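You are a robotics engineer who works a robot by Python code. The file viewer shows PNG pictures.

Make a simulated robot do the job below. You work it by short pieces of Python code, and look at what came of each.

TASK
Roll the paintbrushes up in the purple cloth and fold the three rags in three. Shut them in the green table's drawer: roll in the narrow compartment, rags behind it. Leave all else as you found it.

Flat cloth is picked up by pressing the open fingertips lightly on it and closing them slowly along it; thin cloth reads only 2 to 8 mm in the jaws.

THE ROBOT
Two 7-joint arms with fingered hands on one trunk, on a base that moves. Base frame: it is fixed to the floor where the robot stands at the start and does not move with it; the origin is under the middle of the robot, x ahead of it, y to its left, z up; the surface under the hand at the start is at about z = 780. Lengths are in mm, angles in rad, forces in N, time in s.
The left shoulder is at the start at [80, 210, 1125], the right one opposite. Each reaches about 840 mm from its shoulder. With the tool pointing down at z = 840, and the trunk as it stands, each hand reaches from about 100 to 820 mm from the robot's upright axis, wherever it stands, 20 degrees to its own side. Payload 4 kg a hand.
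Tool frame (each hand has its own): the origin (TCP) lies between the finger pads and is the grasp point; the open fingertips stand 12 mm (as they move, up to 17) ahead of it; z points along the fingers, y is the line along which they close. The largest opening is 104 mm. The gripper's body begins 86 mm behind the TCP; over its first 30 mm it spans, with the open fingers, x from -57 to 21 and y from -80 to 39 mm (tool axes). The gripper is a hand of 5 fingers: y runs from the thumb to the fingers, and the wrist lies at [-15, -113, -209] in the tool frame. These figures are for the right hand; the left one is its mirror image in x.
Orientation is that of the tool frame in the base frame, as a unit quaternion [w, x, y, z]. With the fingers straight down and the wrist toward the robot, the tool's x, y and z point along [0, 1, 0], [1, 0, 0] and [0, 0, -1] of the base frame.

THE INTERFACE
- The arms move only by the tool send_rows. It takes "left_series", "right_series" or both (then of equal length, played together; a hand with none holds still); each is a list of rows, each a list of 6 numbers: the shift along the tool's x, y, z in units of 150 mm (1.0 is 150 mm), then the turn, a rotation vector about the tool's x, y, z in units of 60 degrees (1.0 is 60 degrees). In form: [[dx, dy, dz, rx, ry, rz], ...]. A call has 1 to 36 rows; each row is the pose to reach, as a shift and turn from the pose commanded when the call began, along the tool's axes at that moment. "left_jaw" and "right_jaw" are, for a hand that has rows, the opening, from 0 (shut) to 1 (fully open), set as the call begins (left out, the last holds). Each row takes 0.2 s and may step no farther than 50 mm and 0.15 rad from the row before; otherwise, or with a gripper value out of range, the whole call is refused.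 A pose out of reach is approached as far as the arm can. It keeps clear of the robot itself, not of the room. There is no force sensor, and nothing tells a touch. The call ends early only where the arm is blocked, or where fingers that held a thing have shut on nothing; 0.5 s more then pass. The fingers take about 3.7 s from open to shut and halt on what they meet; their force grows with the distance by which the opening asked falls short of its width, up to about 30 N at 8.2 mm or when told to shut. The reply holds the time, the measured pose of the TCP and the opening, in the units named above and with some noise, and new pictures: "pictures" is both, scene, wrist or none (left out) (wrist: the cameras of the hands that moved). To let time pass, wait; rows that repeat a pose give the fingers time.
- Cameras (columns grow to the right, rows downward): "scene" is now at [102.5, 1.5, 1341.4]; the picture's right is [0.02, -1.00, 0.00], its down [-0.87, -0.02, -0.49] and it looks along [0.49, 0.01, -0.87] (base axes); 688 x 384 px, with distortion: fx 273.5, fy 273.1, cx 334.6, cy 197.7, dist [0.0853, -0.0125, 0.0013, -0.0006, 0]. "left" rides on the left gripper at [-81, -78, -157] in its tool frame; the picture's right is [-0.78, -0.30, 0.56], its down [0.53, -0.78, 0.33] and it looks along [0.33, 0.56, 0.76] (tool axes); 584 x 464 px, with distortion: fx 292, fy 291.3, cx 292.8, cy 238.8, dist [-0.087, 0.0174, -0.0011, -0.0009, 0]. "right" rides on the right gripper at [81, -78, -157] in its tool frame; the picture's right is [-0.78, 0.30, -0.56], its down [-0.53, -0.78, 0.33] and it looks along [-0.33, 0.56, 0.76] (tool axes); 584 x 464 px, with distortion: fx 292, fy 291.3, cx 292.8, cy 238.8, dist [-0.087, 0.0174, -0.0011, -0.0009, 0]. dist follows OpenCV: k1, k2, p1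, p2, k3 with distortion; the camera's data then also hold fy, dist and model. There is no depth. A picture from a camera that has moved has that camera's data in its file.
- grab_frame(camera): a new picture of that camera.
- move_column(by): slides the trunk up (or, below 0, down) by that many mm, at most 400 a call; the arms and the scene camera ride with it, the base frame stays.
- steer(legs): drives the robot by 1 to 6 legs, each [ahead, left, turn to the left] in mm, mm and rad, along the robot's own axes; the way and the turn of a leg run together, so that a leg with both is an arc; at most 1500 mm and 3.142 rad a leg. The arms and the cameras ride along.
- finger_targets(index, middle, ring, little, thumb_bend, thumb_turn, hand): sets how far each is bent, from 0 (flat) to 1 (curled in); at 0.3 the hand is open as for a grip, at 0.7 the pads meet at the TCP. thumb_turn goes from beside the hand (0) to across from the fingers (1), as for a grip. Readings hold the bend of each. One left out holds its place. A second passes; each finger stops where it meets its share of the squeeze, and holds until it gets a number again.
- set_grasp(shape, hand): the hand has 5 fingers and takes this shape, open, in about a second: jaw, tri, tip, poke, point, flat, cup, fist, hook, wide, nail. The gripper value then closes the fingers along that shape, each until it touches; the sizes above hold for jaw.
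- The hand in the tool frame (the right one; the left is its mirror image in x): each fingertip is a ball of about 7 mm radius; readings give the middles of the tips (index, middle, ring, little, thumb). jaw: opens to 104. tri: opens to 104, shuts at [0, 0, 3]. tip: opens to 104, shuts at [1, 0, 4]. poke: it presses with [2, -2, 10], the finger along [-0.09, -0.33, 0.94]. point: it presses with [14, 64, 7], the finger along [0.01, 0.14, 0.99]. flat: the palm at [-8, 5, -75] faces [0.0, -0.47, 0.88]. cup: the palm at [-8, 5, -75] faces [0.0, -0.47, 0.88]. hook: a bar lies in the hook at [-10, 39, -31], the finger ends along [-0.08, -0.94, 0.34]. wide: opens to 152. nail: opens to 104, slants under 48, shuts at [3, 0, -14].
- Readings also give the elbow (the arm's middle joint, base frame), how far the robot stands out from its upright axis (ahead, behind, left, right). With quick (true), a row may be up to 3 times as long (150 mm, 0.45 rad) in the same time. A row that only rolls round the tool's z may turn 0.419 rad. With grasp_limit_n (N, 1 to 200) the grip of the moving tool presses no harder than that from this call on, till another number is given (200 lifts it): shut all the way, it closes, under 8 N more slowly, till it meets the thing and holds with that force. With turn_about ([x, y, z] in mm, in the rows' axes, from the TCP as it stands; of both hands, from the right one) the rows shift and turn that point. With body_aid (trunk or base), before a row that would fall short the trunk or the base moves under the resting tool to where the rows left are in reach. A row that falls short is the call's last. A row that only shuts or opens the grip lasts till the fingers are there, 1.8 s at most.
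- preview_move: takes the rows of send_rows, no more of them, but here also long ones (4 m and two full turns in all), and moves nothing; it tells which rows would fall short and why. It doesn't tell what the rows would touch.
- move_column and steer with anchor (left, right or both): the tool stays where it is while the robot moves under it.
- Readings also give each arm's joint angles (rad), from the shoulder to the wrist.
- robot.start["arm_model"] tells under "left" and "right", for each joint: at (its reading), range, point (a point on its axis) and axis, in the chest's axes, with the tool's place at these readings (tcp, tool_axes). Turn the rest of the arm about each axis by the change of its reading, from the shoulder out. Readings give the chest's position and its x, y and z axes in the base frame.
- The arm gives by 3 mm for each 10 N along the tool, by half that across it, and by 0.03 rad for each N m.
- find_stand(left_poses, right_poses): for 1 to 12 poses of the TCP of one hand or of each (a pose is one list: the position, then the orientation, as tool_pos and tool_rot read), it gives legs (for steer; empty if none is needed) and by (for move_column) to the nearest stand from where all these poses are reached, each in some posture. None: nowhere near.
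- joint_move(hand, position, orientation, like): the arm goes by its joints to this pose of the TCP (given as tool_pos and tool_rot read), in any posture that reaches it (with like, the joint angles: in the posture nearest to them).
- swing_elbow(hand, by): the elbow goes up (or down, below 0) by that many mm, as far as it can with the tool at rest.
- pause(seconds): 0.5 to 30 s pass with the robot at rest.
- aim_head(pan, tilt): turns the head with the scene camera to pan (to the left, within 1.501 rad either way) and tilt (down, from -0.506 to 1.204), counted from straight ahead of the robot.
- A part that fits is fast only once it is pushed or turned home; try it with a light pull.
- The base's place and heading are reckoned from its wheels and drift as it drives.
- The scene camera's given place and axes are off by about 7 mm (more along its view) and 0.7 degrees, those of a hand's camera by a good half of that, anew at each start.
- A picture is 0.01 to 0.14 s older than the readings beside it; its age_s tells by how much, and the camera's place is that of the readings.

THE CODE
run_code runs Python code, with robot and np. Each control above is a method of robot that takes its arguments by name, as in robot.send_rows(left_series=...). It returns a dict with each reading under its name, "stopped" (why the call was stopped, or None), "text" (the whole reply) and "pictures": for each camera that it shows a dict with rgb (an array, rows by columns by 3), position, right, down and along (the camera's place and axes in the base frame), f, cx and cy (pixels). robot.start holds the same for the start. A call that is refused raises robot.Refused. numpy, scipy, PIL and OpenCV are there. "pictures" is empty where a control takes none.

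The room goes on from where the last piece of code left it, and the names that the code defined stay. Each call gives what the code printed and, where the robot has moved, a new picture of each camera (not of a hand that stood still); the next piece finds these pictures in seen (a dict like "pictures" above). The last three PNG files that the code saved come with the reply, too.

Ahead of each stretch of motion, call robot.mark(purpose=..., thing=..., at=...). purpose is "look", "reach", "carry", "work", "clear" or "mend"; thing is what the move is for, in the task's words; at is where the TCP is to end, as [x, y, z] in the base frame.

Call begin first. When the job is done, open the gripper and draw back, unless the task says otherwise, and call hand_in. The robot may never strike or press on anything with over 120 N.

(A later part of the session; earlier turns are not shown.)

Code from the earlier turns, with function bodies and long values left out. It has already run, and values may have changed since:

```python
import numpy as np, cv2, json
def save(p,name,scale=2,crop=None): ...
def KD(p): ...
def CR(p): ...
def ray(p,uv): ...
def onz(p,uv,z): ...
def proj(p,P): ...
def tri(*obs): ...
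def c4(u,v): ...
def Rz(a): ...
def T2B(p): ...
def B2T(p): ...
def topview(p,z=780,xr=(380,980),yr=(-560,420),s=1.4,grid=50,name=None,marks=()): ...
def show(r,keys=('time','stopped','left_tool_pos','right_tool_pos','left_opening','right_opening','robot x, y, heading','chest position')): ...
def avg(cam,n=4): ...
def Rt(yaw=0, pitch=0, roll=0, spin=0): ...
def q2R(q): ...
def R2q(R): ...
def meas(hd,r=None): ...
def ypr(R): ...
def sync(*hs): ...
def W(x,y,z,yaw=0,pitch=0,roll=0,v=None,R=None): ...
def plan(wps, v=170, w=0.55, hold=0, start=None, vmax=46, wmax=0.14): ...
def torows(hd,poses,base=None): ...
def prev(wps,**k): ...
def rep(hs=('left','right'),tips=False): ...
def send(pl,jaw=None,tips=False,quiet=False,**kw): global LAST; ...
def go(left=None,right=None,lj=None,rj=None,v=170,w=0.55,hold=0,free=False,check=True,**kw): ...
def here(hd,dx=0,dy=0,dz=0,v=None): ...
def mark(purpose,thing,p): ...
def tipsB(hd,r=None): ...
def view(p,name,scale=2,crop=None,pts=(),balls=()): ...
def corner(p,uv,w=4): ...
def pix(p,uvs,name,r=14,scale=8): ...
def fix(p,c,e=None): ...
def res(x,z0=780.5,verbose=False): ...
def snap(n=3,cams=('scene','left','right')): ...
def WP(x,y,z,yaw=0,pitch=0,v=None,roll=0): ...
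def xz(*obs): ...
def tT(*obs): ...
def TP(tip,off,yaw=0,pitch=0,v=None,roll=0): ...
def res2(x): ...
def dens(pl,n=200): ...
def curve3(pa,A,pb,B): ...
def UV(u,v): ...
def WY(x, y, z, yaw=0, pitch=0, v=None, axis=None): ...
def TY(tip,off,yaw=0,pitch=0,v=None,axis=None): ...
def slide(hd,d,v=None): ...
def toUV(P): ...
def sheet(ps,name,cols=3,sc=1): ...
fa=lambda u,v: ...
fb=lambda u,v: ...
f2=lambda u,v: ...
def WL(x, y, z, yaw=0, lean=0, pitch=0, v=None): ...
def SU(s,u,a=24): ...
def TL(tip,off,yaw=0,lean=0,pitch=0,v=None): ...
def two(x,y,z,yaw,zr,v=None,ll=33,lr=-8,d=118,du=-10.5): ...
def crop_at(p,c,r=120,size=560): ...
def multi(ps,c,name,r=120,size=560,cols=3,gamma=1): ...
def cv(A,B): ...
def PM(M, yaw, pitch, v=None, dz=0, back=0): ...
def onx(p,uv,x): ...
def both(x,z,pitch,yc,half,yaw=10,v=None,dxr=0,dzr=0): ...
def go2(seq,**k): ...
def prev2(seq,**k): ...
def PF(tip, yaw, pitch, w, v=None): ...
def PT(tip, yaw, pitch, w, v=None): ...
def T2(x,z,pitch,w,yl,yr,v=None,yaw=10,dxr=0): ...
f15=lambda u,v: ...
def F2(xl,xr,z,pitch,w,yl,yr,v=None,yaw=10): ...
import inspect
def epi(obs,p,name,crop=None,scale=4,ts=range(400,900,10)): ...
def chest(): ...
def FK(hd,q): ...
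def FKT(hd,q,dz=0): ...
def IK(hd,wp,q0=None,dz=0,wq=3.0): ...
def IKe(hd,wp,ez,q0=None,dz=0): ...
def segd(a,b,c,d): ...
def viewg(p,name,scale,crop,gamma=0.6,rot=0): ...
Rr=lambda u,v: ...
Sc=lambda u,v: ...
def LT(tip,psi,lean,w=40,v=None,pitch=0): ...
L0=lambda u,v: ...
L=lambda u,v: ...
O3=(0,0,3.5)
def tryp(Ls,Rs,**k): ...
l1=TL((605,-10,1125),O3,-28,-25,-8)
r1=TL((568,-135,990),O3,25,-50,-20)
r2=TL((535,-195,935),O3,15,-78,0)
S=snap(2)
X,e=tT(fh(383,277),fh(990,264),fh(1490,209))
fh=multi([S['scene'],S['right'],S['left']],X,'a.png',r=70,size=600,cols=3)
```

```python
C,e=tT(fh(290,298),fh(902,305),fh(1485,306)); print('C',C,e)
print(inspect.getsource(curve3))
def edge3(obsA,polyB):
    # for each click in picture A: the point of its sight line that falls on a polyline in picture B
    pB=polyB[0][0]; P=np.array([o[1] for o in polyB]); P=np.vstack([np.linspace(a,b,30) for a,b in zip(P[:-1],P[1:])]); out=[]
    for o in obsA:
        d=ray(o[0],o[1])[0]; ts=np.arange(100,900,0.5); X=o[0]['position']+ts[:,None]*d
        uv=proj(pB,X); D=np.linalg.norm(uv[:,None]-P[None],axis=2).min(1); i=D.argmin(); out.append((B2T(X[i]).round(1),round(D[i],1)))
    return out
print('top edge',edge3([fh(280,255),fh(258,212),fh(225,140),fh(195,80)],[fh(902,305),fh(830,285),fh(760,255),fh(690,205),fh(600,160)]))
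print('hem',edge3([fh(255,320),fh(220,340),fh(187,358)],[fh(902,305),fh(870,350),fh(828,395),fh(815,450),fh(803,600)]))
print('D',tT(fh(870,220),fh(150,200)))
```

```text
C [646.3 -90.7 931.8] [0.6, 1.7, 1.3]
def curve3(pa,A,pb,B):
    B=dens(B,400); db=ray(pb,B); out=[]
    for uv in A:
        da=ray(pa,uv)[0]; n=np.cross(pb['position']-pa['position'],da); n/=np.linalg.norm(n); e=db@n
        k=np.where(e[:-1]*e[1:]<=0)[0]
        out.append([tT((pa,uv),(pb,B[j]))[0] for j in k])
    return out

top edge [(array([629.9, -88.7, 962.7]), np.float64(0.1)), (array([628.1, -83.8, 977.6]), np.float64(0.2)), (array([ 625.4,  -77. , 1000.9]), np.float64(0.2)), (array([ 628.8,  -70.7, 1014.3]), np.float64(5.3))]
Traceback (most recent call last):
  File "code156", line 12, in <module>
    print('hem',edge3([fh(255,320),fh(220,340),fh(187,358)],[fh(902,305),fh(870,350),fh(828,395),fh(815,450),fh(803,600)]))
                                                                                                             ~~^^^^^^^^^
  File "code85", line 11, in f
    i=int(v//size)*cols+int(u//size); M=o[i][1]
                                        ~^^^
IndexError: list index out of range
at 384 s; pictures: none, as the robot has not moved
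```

```python
print('hem',edge3([fh(255,320),fh(220,340),fh(187,358)],[fh(902,305),fh(870,350),fh(828,395),fh(815,450),fh(803,595)]))
print('hem R->S',edge3([fh(885,330),fh(860,362),fh(828,395),fh(815,450)],[fh(290,298),fh(187,358),fh(180,410),fh(148,465)]))
print('top L->R',edge3([fh(1440,314),fh(1380,328),fh(1300,348),fh(1210,370)],[fh(902,305),fh(830,285),fh(760,255),fh(690,205),fh(601,160)]))
print('hem L->R',edge3([fh(1492,360),fh(1497,425)],[fh(902,305),fh(870,350),fh(828,395),fh(815,450),fh(803,595)]))
o=fh(870,220); d=ray(o[0],o[1])[0]; pl_=meas('left')[0]
for t in range(200,360,20):
    X=B2T(o[0]['position']+t*d); print(t,X.round(),round(np.linalg.norm(X-pl_)))
```

```text
hem [(array([644.2, -81.7, 927.1]), np.float64(0.2)), (array([641.1, -72.8, 923.2]), np.float64(0.2)), (array([637.6, -64.5, 920.4]), np.float64(0.2))]
hem R->S [(array([643.4, -77.1, 924.7]), np.float64(0.0)), (array([637.3, -64.4, 919.9]), np.float64(0.0)), (array([623. , -64. , 922.5]), np.float64(0.1)), (array([611. , -56.6, 913.3]), np.float64(0.1))]
top L->R [(array([627.4, -86. , 976. ]), np.float64(0.2)), (array([627.3, -79.2, 992. ]), np.float64(0.2)), (array([ 627.2,  -70.5, 1011.8]), np.float64(2.4)), (array([ 641.9,  -59.2, 1015.4]), np.float64(12.1))]
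hem L->R [(array([643.3, -80.4, 926.2]), np.float64(0.1)), (array([637.7, -66.8, 921.1]), np.float64(0.0))]
200 [ 592. -191.  992.] 226
220 [ 602. -175.  985.] 217
240 [ 612. -159.  979.] 210
260 [ 622. -143.  973.] 204
280 [ 633. -127.  966.] 201
300 [ 643. -111.  960.] 199
320 [653. -95. 954.] 199
340 [663. -79. 947.] 202
at 384 s; pictures: none, as the robot has not moved
```

```python
def frame(zdir,ydir):
    z=np.array(zdir,float); z/=np.linalg.norm(z); y=np.array(ydir,float); y-=z*(y@z); y/=np.linalg.norm(y); return np.c_[np.cross(y,z),y,z]
def WR(M,R,off=O3,v=None,back=0): return dict(p=np.array(M,float)-R@np.array(off,float)-back*R[:,2],R=R,v=v)
R=frame((-0.29,0.88,-0.38),(0.86,0.42,0.29)); print(ypr(R))
M=np.array([636.5,-75.5,938.5])
qa=WR(M,R,back=45,v=130); qb=WR(M,R,v=60)
t=prev({'right':[qa,qb]})['text']; print(t[:100])
if t.startswith('every'):
    mark('reach','red rag corner',qb['p'])
    go(right=[qa,qb],rj=28,tips=True)
    S=snap(2)
    fh=multi([S['scene'],S['right'],S['left']],M,'a.png',r=70,size=600,cols=3)
```

```text
[ 25.5 -17.1  66.6]
every row is in reach
right fingertips at the last pose, as now bent (base frame): [[646.0, 130.0, 9
t=386.8 
  right pos [635.6 -77.6 940.6] ypr [ 25.2 -16.9  66.3] err [-1.9  1.   0.8] open 27.0 q [-0.15, 0.73, 0.35, 0.76, 1.23, -1.35, -0.57] elbow [ 301. -280.  989.]
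    tips [[-0.4, 20.0, 4.1], [-9.5, -4.0, -47.2], [-24.7, -7.6, -56.5], [-35.9, -8.3, -61.8], [0.1, -23.0, 2.7]] bend [0.59, 0.93, 0.95, 0.96, 0.6, 1.0]
at 388 s; pictures: scene, right, a.png
```

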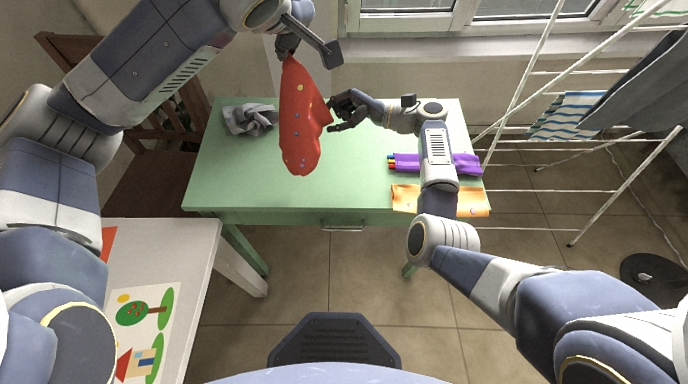

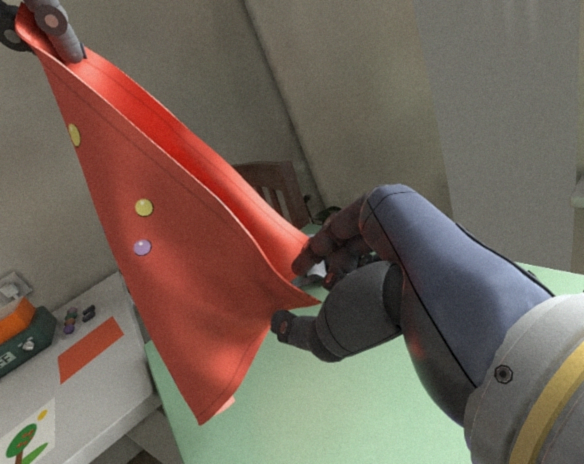

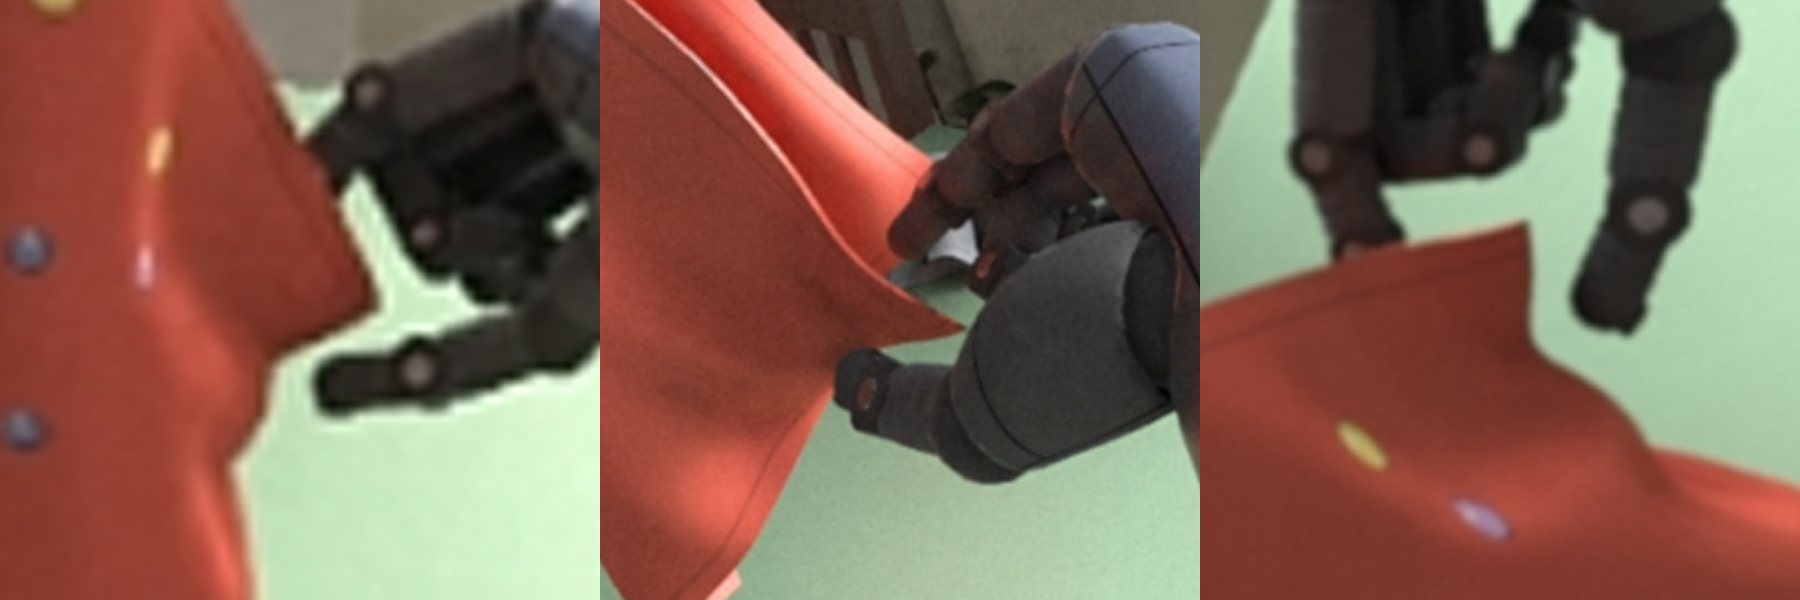

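```python
go(right=[here('right',0,1,0)],rj=0,hold=2,tips=True,grasp_limit_n=15)
S=snap(2)
fh=multi([S['scene'],S['right'],S['left']],M,'a.png',r=70,size=600,cols=3)
```

```text
t=389.3 
  right pos [636.  -76.7 940.8] ypr [ 25.2 -16.8  66.4] err [-1.5  0.9  1. ] open 0.0 q [-0.15, 0.73, 0.35, 0.76, 1.23, -1.35, -0.57] elbow [ 301. -280.  989.]
    tips [[0.9, 9.2, 4.1], [-9.5, -4.0, -47.2], [-24.7, -7.6, -56.5], [-35.9, -8.3, -61.8], [0.1, -7.0, 3.4]] bend [0.67, 0.93, 0.95, 0.96, 0.71, 1.0]
at 390 s; pictures: scene, right, a.png
```

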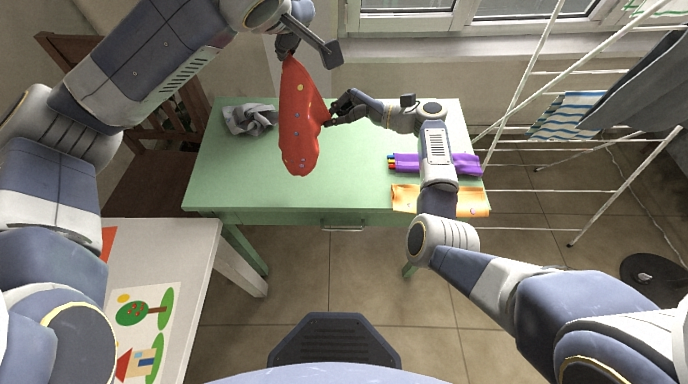

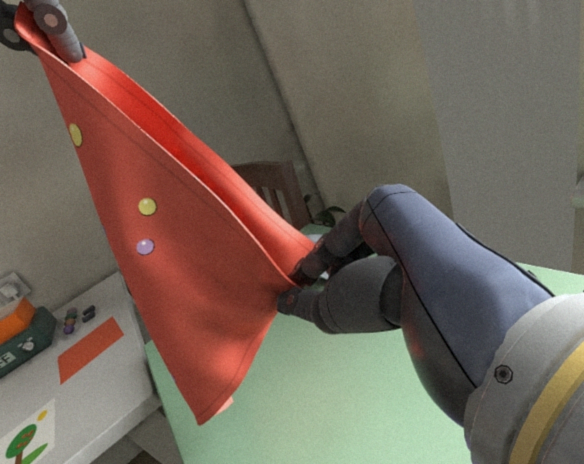

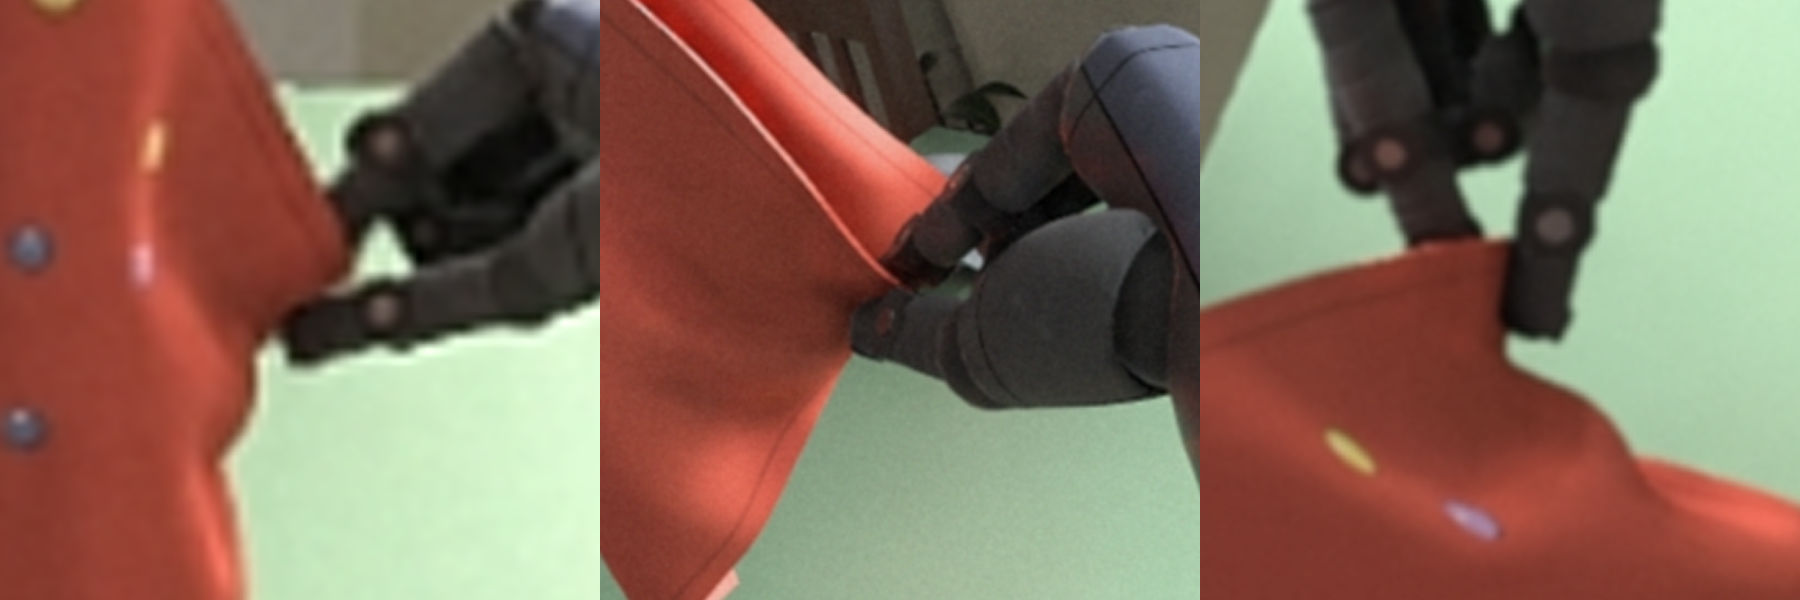

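```python
Ls=[TL((602,-3,1105),O3,-19,-12,-26),TL((590,5,1075),O3,-10,0,-45)]
Rs=[TL((618,-160,985),O3,18,-35,-30),TL((590,-200,1075),O3,10,0,-45)]
if tryp(Ls,Rs):
    mark('work','red rag',Rs[-1]['p'])
    go(left=Ls,right=Rs,v=120,w=0.5,tips=True)
    S=snap(2)
    fh=multi([S['scene'],S['right'],S['left']],(600,-95,990),'a.png',r=200,size=600,cols=3)
```

```text
15 198 205 every row is in reach left fingertips at the last pose, as now bent (base frame): [[563.0, 173.0, 1075.0], [516.0, 180.0, 1116.0], [507.0, 195.0, 1121.0], [502.0, 206.0, 1124.0], [556.0, 181.0, 1071.0]] right fingertips at the last pose, as now bent (base fram
t=393.8 
  left pos [ 587.6    5.1 1077.5] ypr [-10.  -45.2  -0.1] err [ 0.  -0.3  0. ] open 0.0 q [0.92, 0.62, -1.37, 2.11, -0.13, -0.92, 0.71] elbow [206. 252. 977.]
    tips [[-2.9, 0.1, 3.0], [8.9, -3.9, -58.0], [25.5, -4.8, -66.1], [36.9, -4.8, -71.1], [4.6, -8.3, 1.3]] bend [0.71, 1.0, 1.0, 1.0, 0.7, 1.0]
  right pos [ 584.2 -199.1 1079.3] ypr [ 10.  -44.9  -0.3] err [-3.3  1.3  1.8] open 0.0 q [-0.43, 0.22, 0.2, 2.11, -0.1, -0.9, 0.02] elbow [ 159. -292.  927.]
    tips [[0.9, 5.2, 4.6], [-8.0, -3.2, -59.2], [-24.5, -5.1, -66.1], [-36.9, -4.6, -70.8], [-0.1, -7.5, 4.2]] bend [0.67, 1.0, 1.0, 1.0, 0.7, 1.0]
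at 397 s; pictures: scene, right, left, a.png
```

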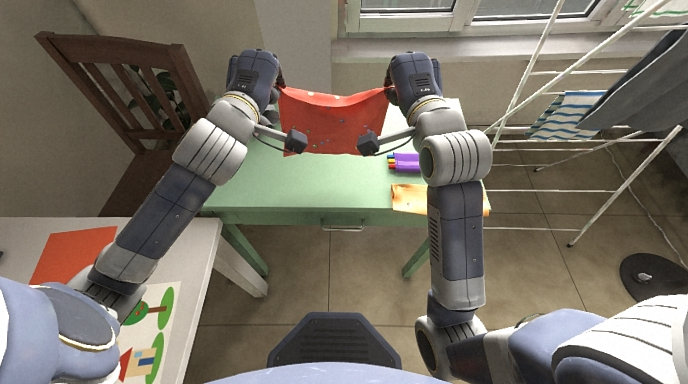

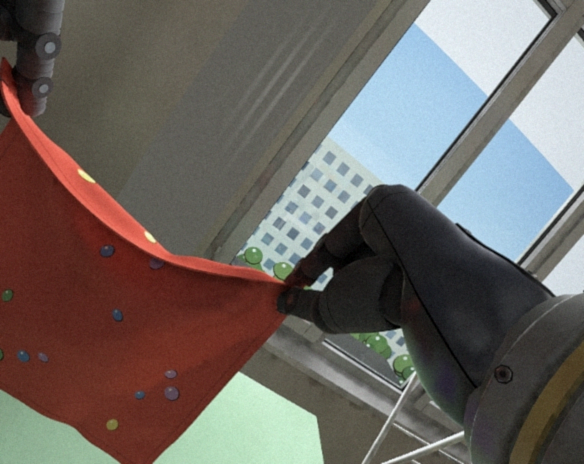

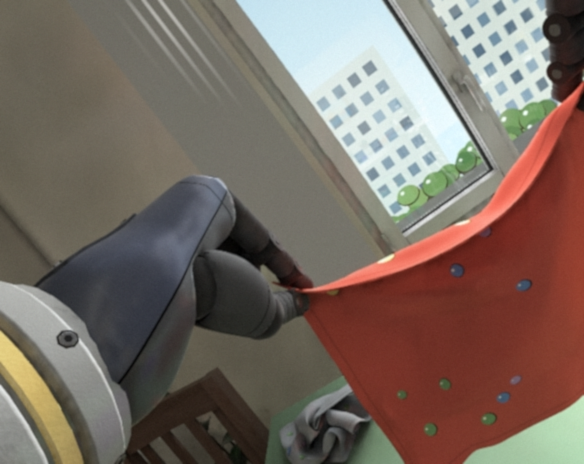

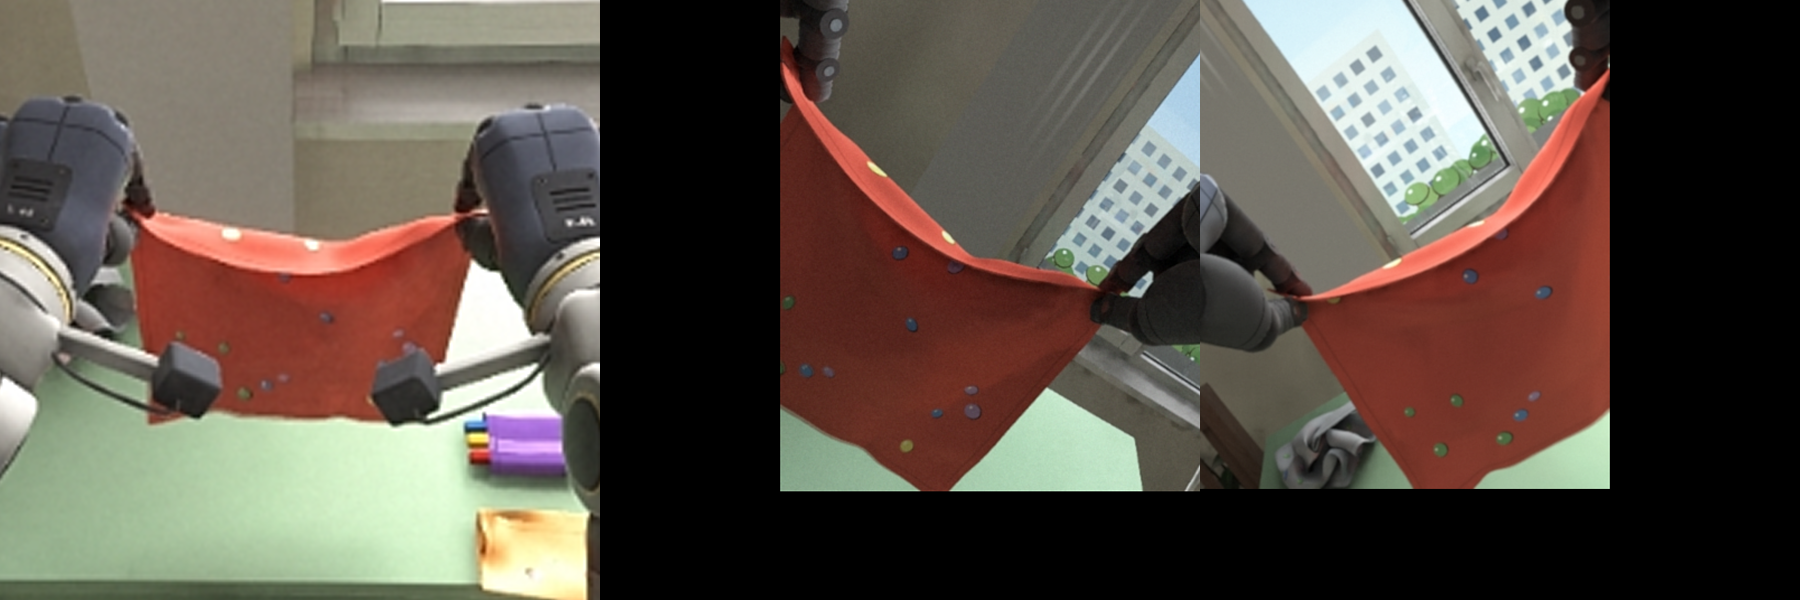

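```python
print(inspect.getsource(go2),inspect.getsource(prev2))
yc=-92; hf=106
seq=[both(505,1035,-48,yc,hf,v=170),both(455,985,-50,yc,hf,v=110),both(462,972,-50,yc,hf,v=60),both(492,965,-47,yc,hf,v=90),both(532,928,-38,yc,hf,v=120),both(580,882,-27,yc,hf,v=120),both(618,846,-17,yc,hf,v=100),both(637,829,-15,yc,hf,v=70),both(652,818,-18,yc,hf,v=50)]
print(prev2(seq))
```

```text
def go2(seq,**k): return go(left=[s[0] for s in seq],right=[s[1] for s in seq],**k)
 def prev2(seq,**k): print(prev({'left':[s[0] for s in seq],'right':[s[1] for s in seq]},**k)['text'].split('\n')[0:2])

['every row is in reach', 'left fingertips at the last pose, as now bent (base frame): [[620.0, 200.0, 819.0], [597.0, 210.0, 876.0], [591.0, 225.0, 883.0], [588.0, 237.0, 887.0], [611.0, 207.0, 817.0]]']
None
at 397 s; pictures: scene
```

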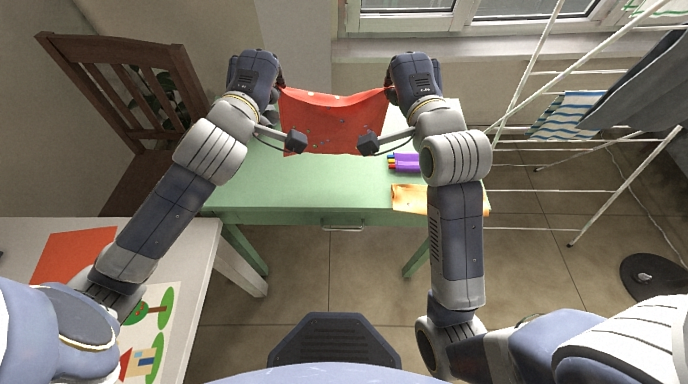

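```python
seq=[both(490,1042,-48,yc,hf,v=140),both(455,1018,-50,yc,hf,v=70),both(450,998,-52,yc,hf,v=50),both(455,978,-52,yc,hf,v=50)]
prev2(seq)
mark('work','red rag',seq[-1][0]['p'])
go2(seq,tips=True)
S=snap(2)
fh=multi([S['scene'],S['right'],S['left']],(470,-92,850),'a.png',r=200,size=600,cols=3)
```

```text
['every row is in reach', 'left fingertips at the last pose, as now bent (base frame): [[431.0, 143.0, 978.0], [380.0, 148.0, 1013.0], [371.0, 163.0, 1017.0], [365.0, 175.0, 1020.0], [424.0, 150.0, 973.0]]']
t=400.8 
  left pos [451.9  13.6 980.6] ypr [-10.6 -51.9   0.5] err [-0.4 -0.9  0.4] open 0.0 q [-0.01, -0.63, -0.16, 2.22, 0.59, -0.05, -0.69] elbow [-74. 110. 994.]
    tips [[-2.4, -0.9, 3.1], [8.9, -3.9, -58.0], [25.5, -4.8, -66.1], [36.9, -4.8, -71.1], [4.7, -8.8, 3.2]] bend [0.71, 1.0, 1.0, 1.0, 0.7, 1.0]
  right pos [ 450.2 -197.6  981.2] ypr [ 10.1 -52.   -0.5] err [-2.1  0.9  1. ] open 0.0 q [-0.06, -0.61, -0.28, 2.2, -1.28, -0.13, 1.12] elbow [ -67. -333.  989.]
    tips [[0.9, 5.2, 4.6], [-8.0, -3.2, -59.2], [-24.5, -5.1, -66.1], [-36.9, -4.6, -70.8], [-0.1, -7.5, 4.2]] bend [0.67, 1.0, 1.0, 1.0, 0.7, 1.0]
at 401 s; pictures: scene, right, left, a.png
```

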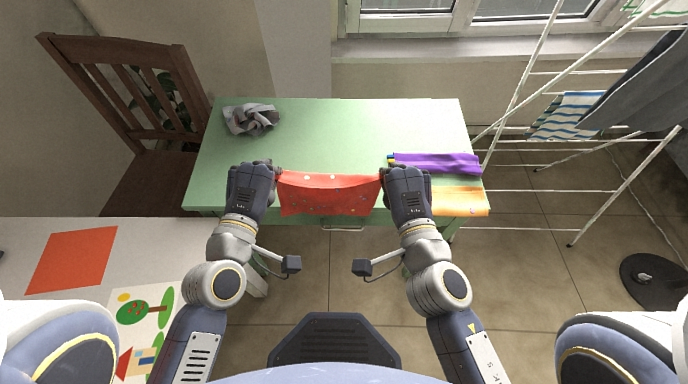

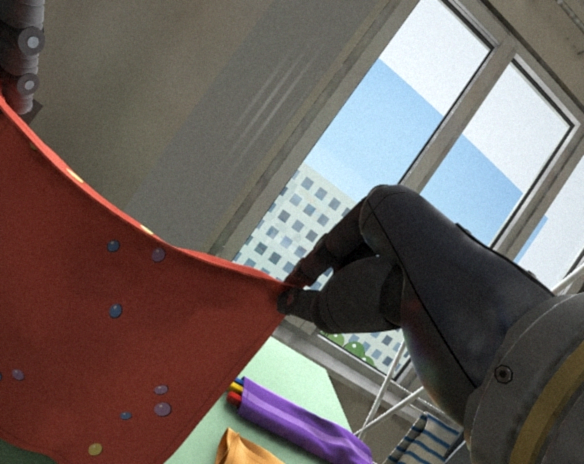

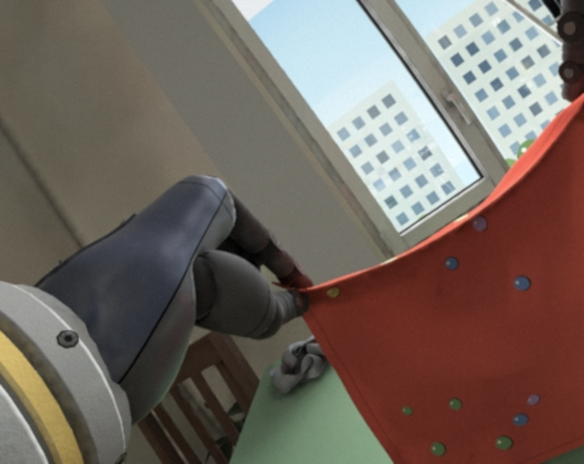

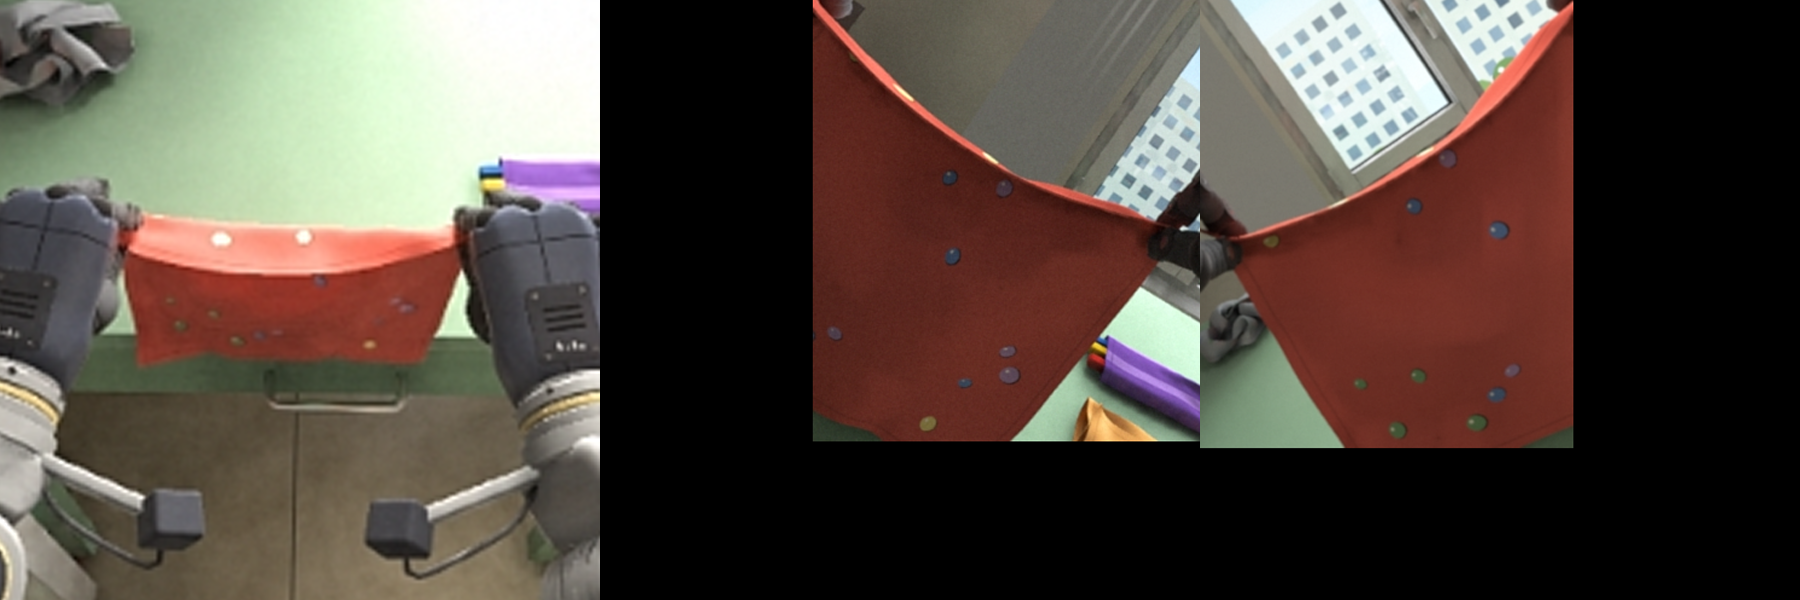

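```python
seq=[both(488,962,-48,yc,hf,v=90),both(530,926,-38,yc,hf,v=120),both(578,880,-27,yc,hf,v=120),both(616,845,-17,yc,hf,v=100),both(635,829,-15,yc,hf,v=70),both(650,818,-18,yc,hf,v=50)]
prev2(seq)
mark('work','red rag',seq[-1][0]['p'])
go2(seq,tips=True)
S=snap(3)
topview(S['scene'],780,(400,760),(-330,130),3,50,'a.png')
fh=multi([S['scene'],S['right'],S['left']],(560,-92,790),'b.png',r=190,size=600,cols=3)
```

```text
['every row is in reach', 'left fingertips at the last pose, as now bent (base frame): [[617.0, 200.0, 818.0], [595.0, 209.0, 876.0], [589.0, 224.0, 883.0], [586.0, 236.0, 888.0], [610.0, 207.0, 816.0]]']
t=404.5 
  left pos [649.3  13.7 821.5] ypr [-10.  -17.8  -0. ] err [ 0.3 -0.5  0.2] open 0.0 q [0.48, 0.39, -0.84, 1.39, 0.07, -0.71, 0.26] elbow [202. 165. 942.]
    tips [[-2.6, -0.2, 3.1], [8.9, -3.9, -58.0], [25.5, -4.8, -66.1], [36.9, -4.8, -71.1], [5.5, -8.4, 2.2]] bend [0.71, 1.0, 1.0, 1.0, 0.7, 1.0]
  right pos [ 647.4 -198.4  822.3] ypr [  9.7 -18.2   0.1] err [-1.6 -0.3  1. ] open 0.0 q [-0.49, 0.32, 0.39, 1.39, -0.04, -0.72, -0.09] elbow [ 182. -272.  934.]
    tips [[0.9, 6.2, 4.7], [-8.0, -3.2, -59.2], [-24.5, -5.1, -66.1], [-36.9, -4.6, -70.8], [-0.1, -7.2, 3.5]] bend [0.66, 1.0, 1.0, 1.0, 0.7, 1.0]
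at 405 s; pictures: scene, right, left, a.png, b.png
```

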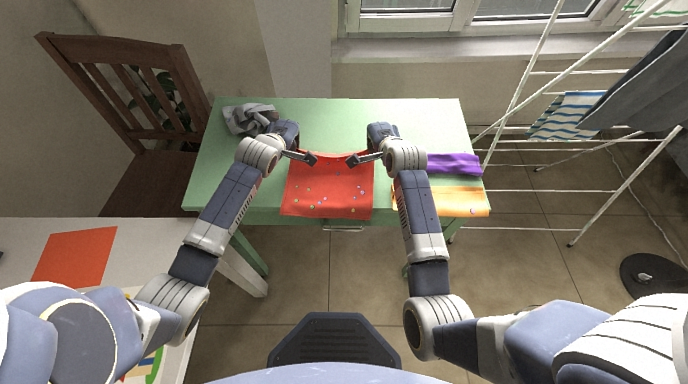

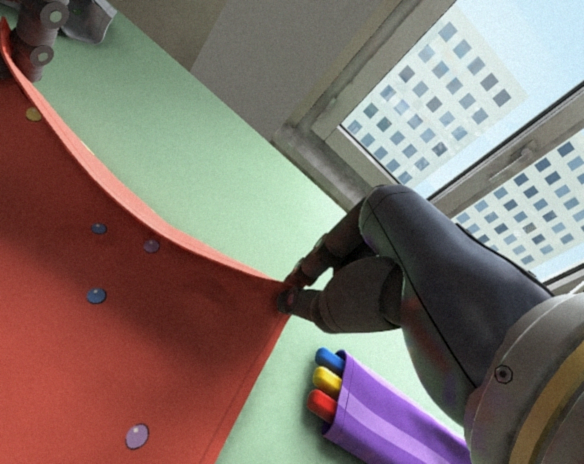

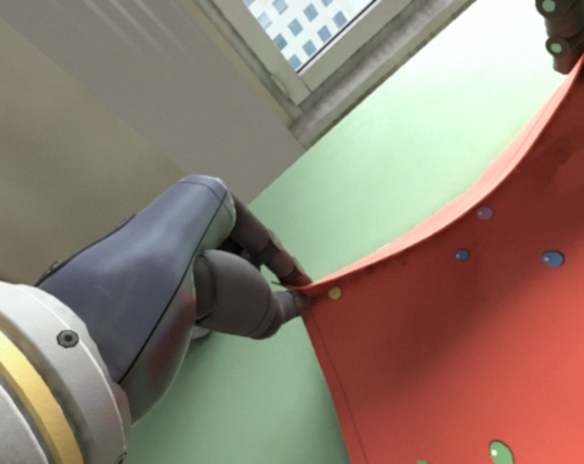

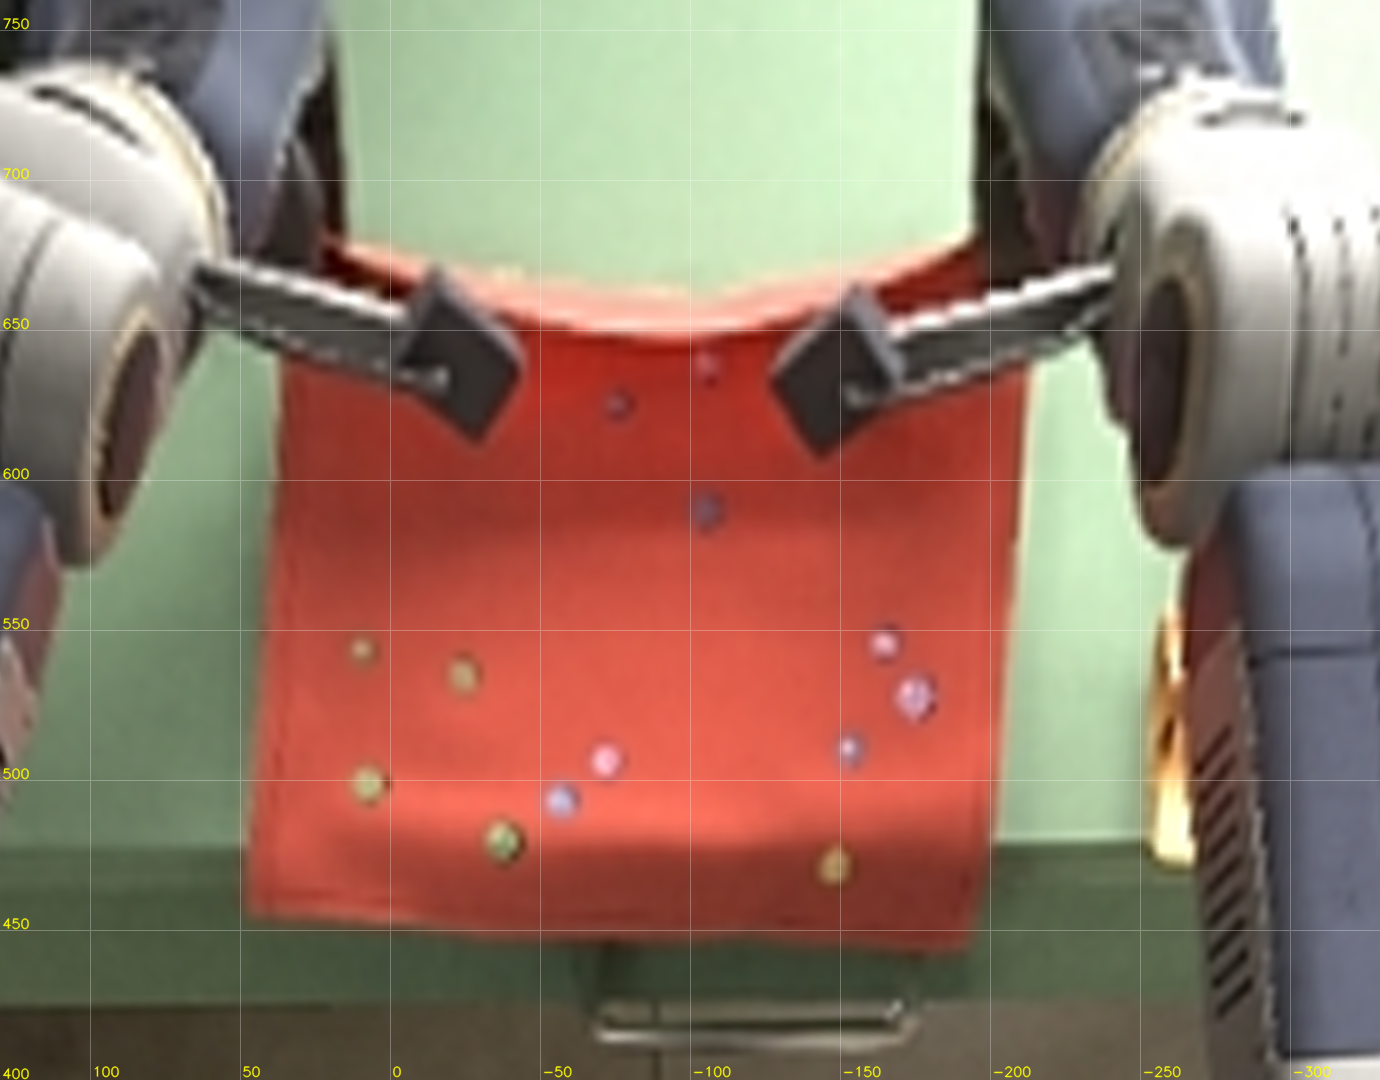

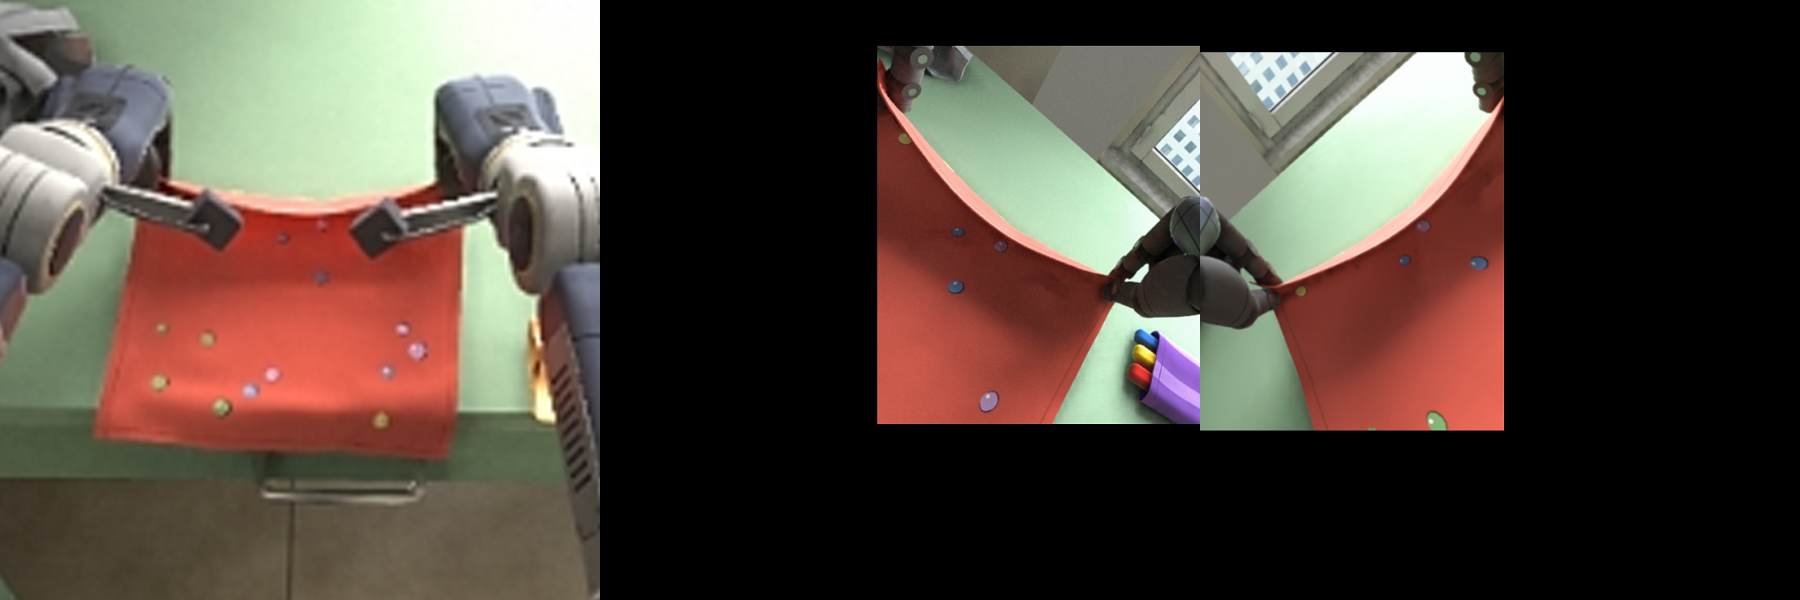

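```python
yc=-80
seq=[both(653,817,-18,yc,hf,v=40,dxr=11)]
mark('work','red rag',seq[-1][0]['p'])
go2(seq,quiet=True)
S=snap(3,('scene',))
topview(S['scene'],780,(400,760),(-330,130),3,50,'a.png');
```

```text
at 407 s; pictures: scene, right, left, a.png
```

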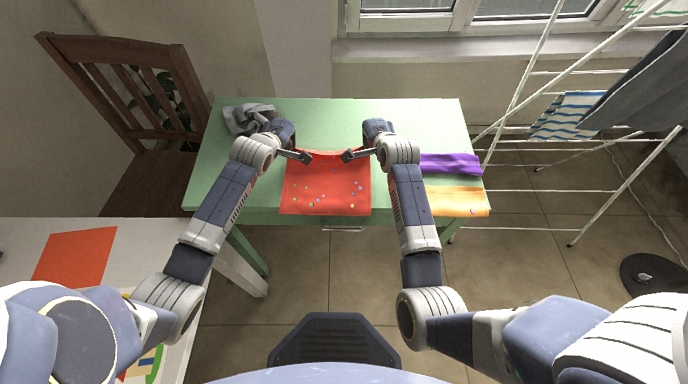

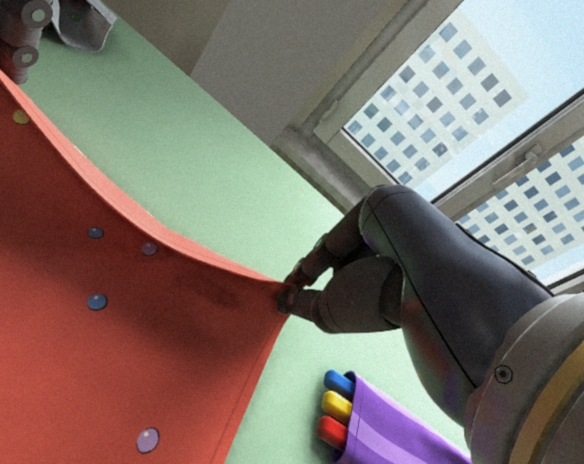

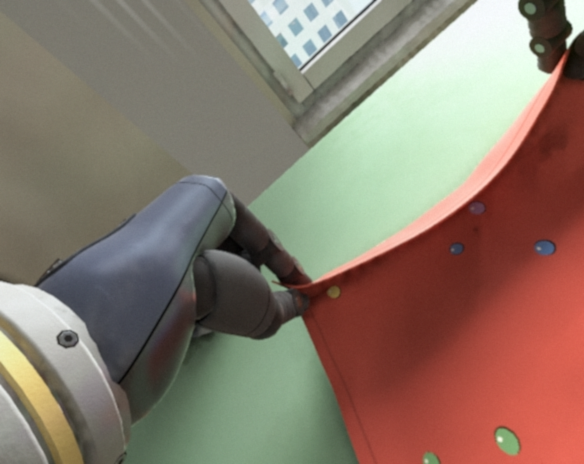

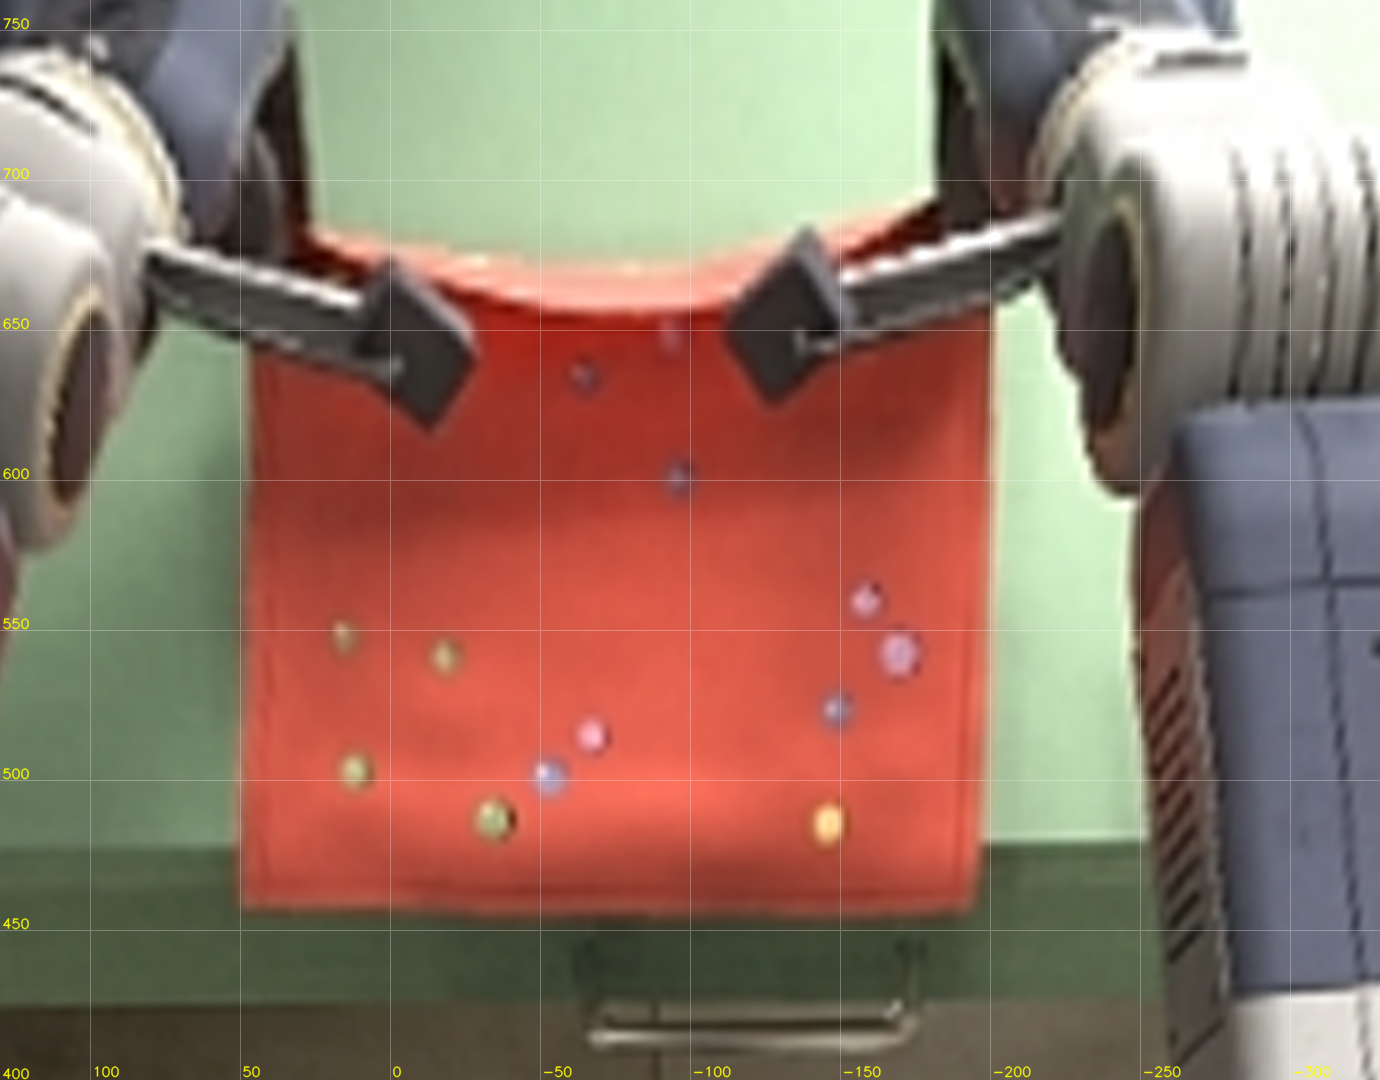

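```python
yc=-77; hf=110
seq=[both(640,838,-18,yc,hf-1,v=70,dxr=6),both(616,843,-20,yc,hf,v=80,dxr=0),both(589,832,-23,yc,hf,v=70,dxr=-5),both(571,813,-26,yc,hf,v=55,dxr=-8),both(565,798,-28,yc,hf,v=40,dxr=-9)]
prev2(seq)
mark('work','red rag',seq[-1][0]['p'])
go2(seq,tips=True)
S=snap(3)
topview(S['scene'],790,(400,760),(-330,130),3,50,'a.png')
fh=multi([S['right'],S['left']],(560,-77,790),'b.png',r=150,size=800,cols=2)
```

```text
['every row is in reach', 'left fingertips at the last pose, as now bent (base frame): [[531.0, 193.0, 799.0], [499.0, 201.0, 851.0], [491.0, 216.0, 857.0], [487.0, 228.0, 861.0], [524.0, 200.0, 796.0]]']
t=409.3 
  left pos [563.6  31.7 801.3] ypr [-10.2 -27.7   0.2] err [ 0.2 -1.6  0.2] open 0.0 q [0.78, -0.13, -0.77, 1.62, 0.32, -0.43, -0.46] elbow [ 69.  76. 929.]
    tips [[-2.9, -1.4, 2.9], [8.9, -3.9, -58.0], [25.5, -4.8, -66.1], [36.9, -4.8, -71.1], [5.5, -8.4, 2.2]] bend [0.71, 1.0, 1.0, 1.0, 0.7, 1.0]
  right pos [ 552.5 -186.7  802. ] ypr [  9.5 -27.9   0.3] err [-1.9  0.6  0.9] open 0.0 q [-0.68, -0.1, 0.33, 1.62, -0.39, -0.43, 0.47] elbow [  76. -341.  928.]
    tips [[0.9, 6.2, 4.7], [-8.0, -3.2, -59.2], [-24.5, -5.1, -66.1], [-36.9, -4.6, -70.8], [-0.7, -8.5, 4.9]] bend [0.67, 1.0, 1.0, 1.0, 0.7, 1.0]
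at 409 s; pictures: scene, right, left, a.png, b.png
```

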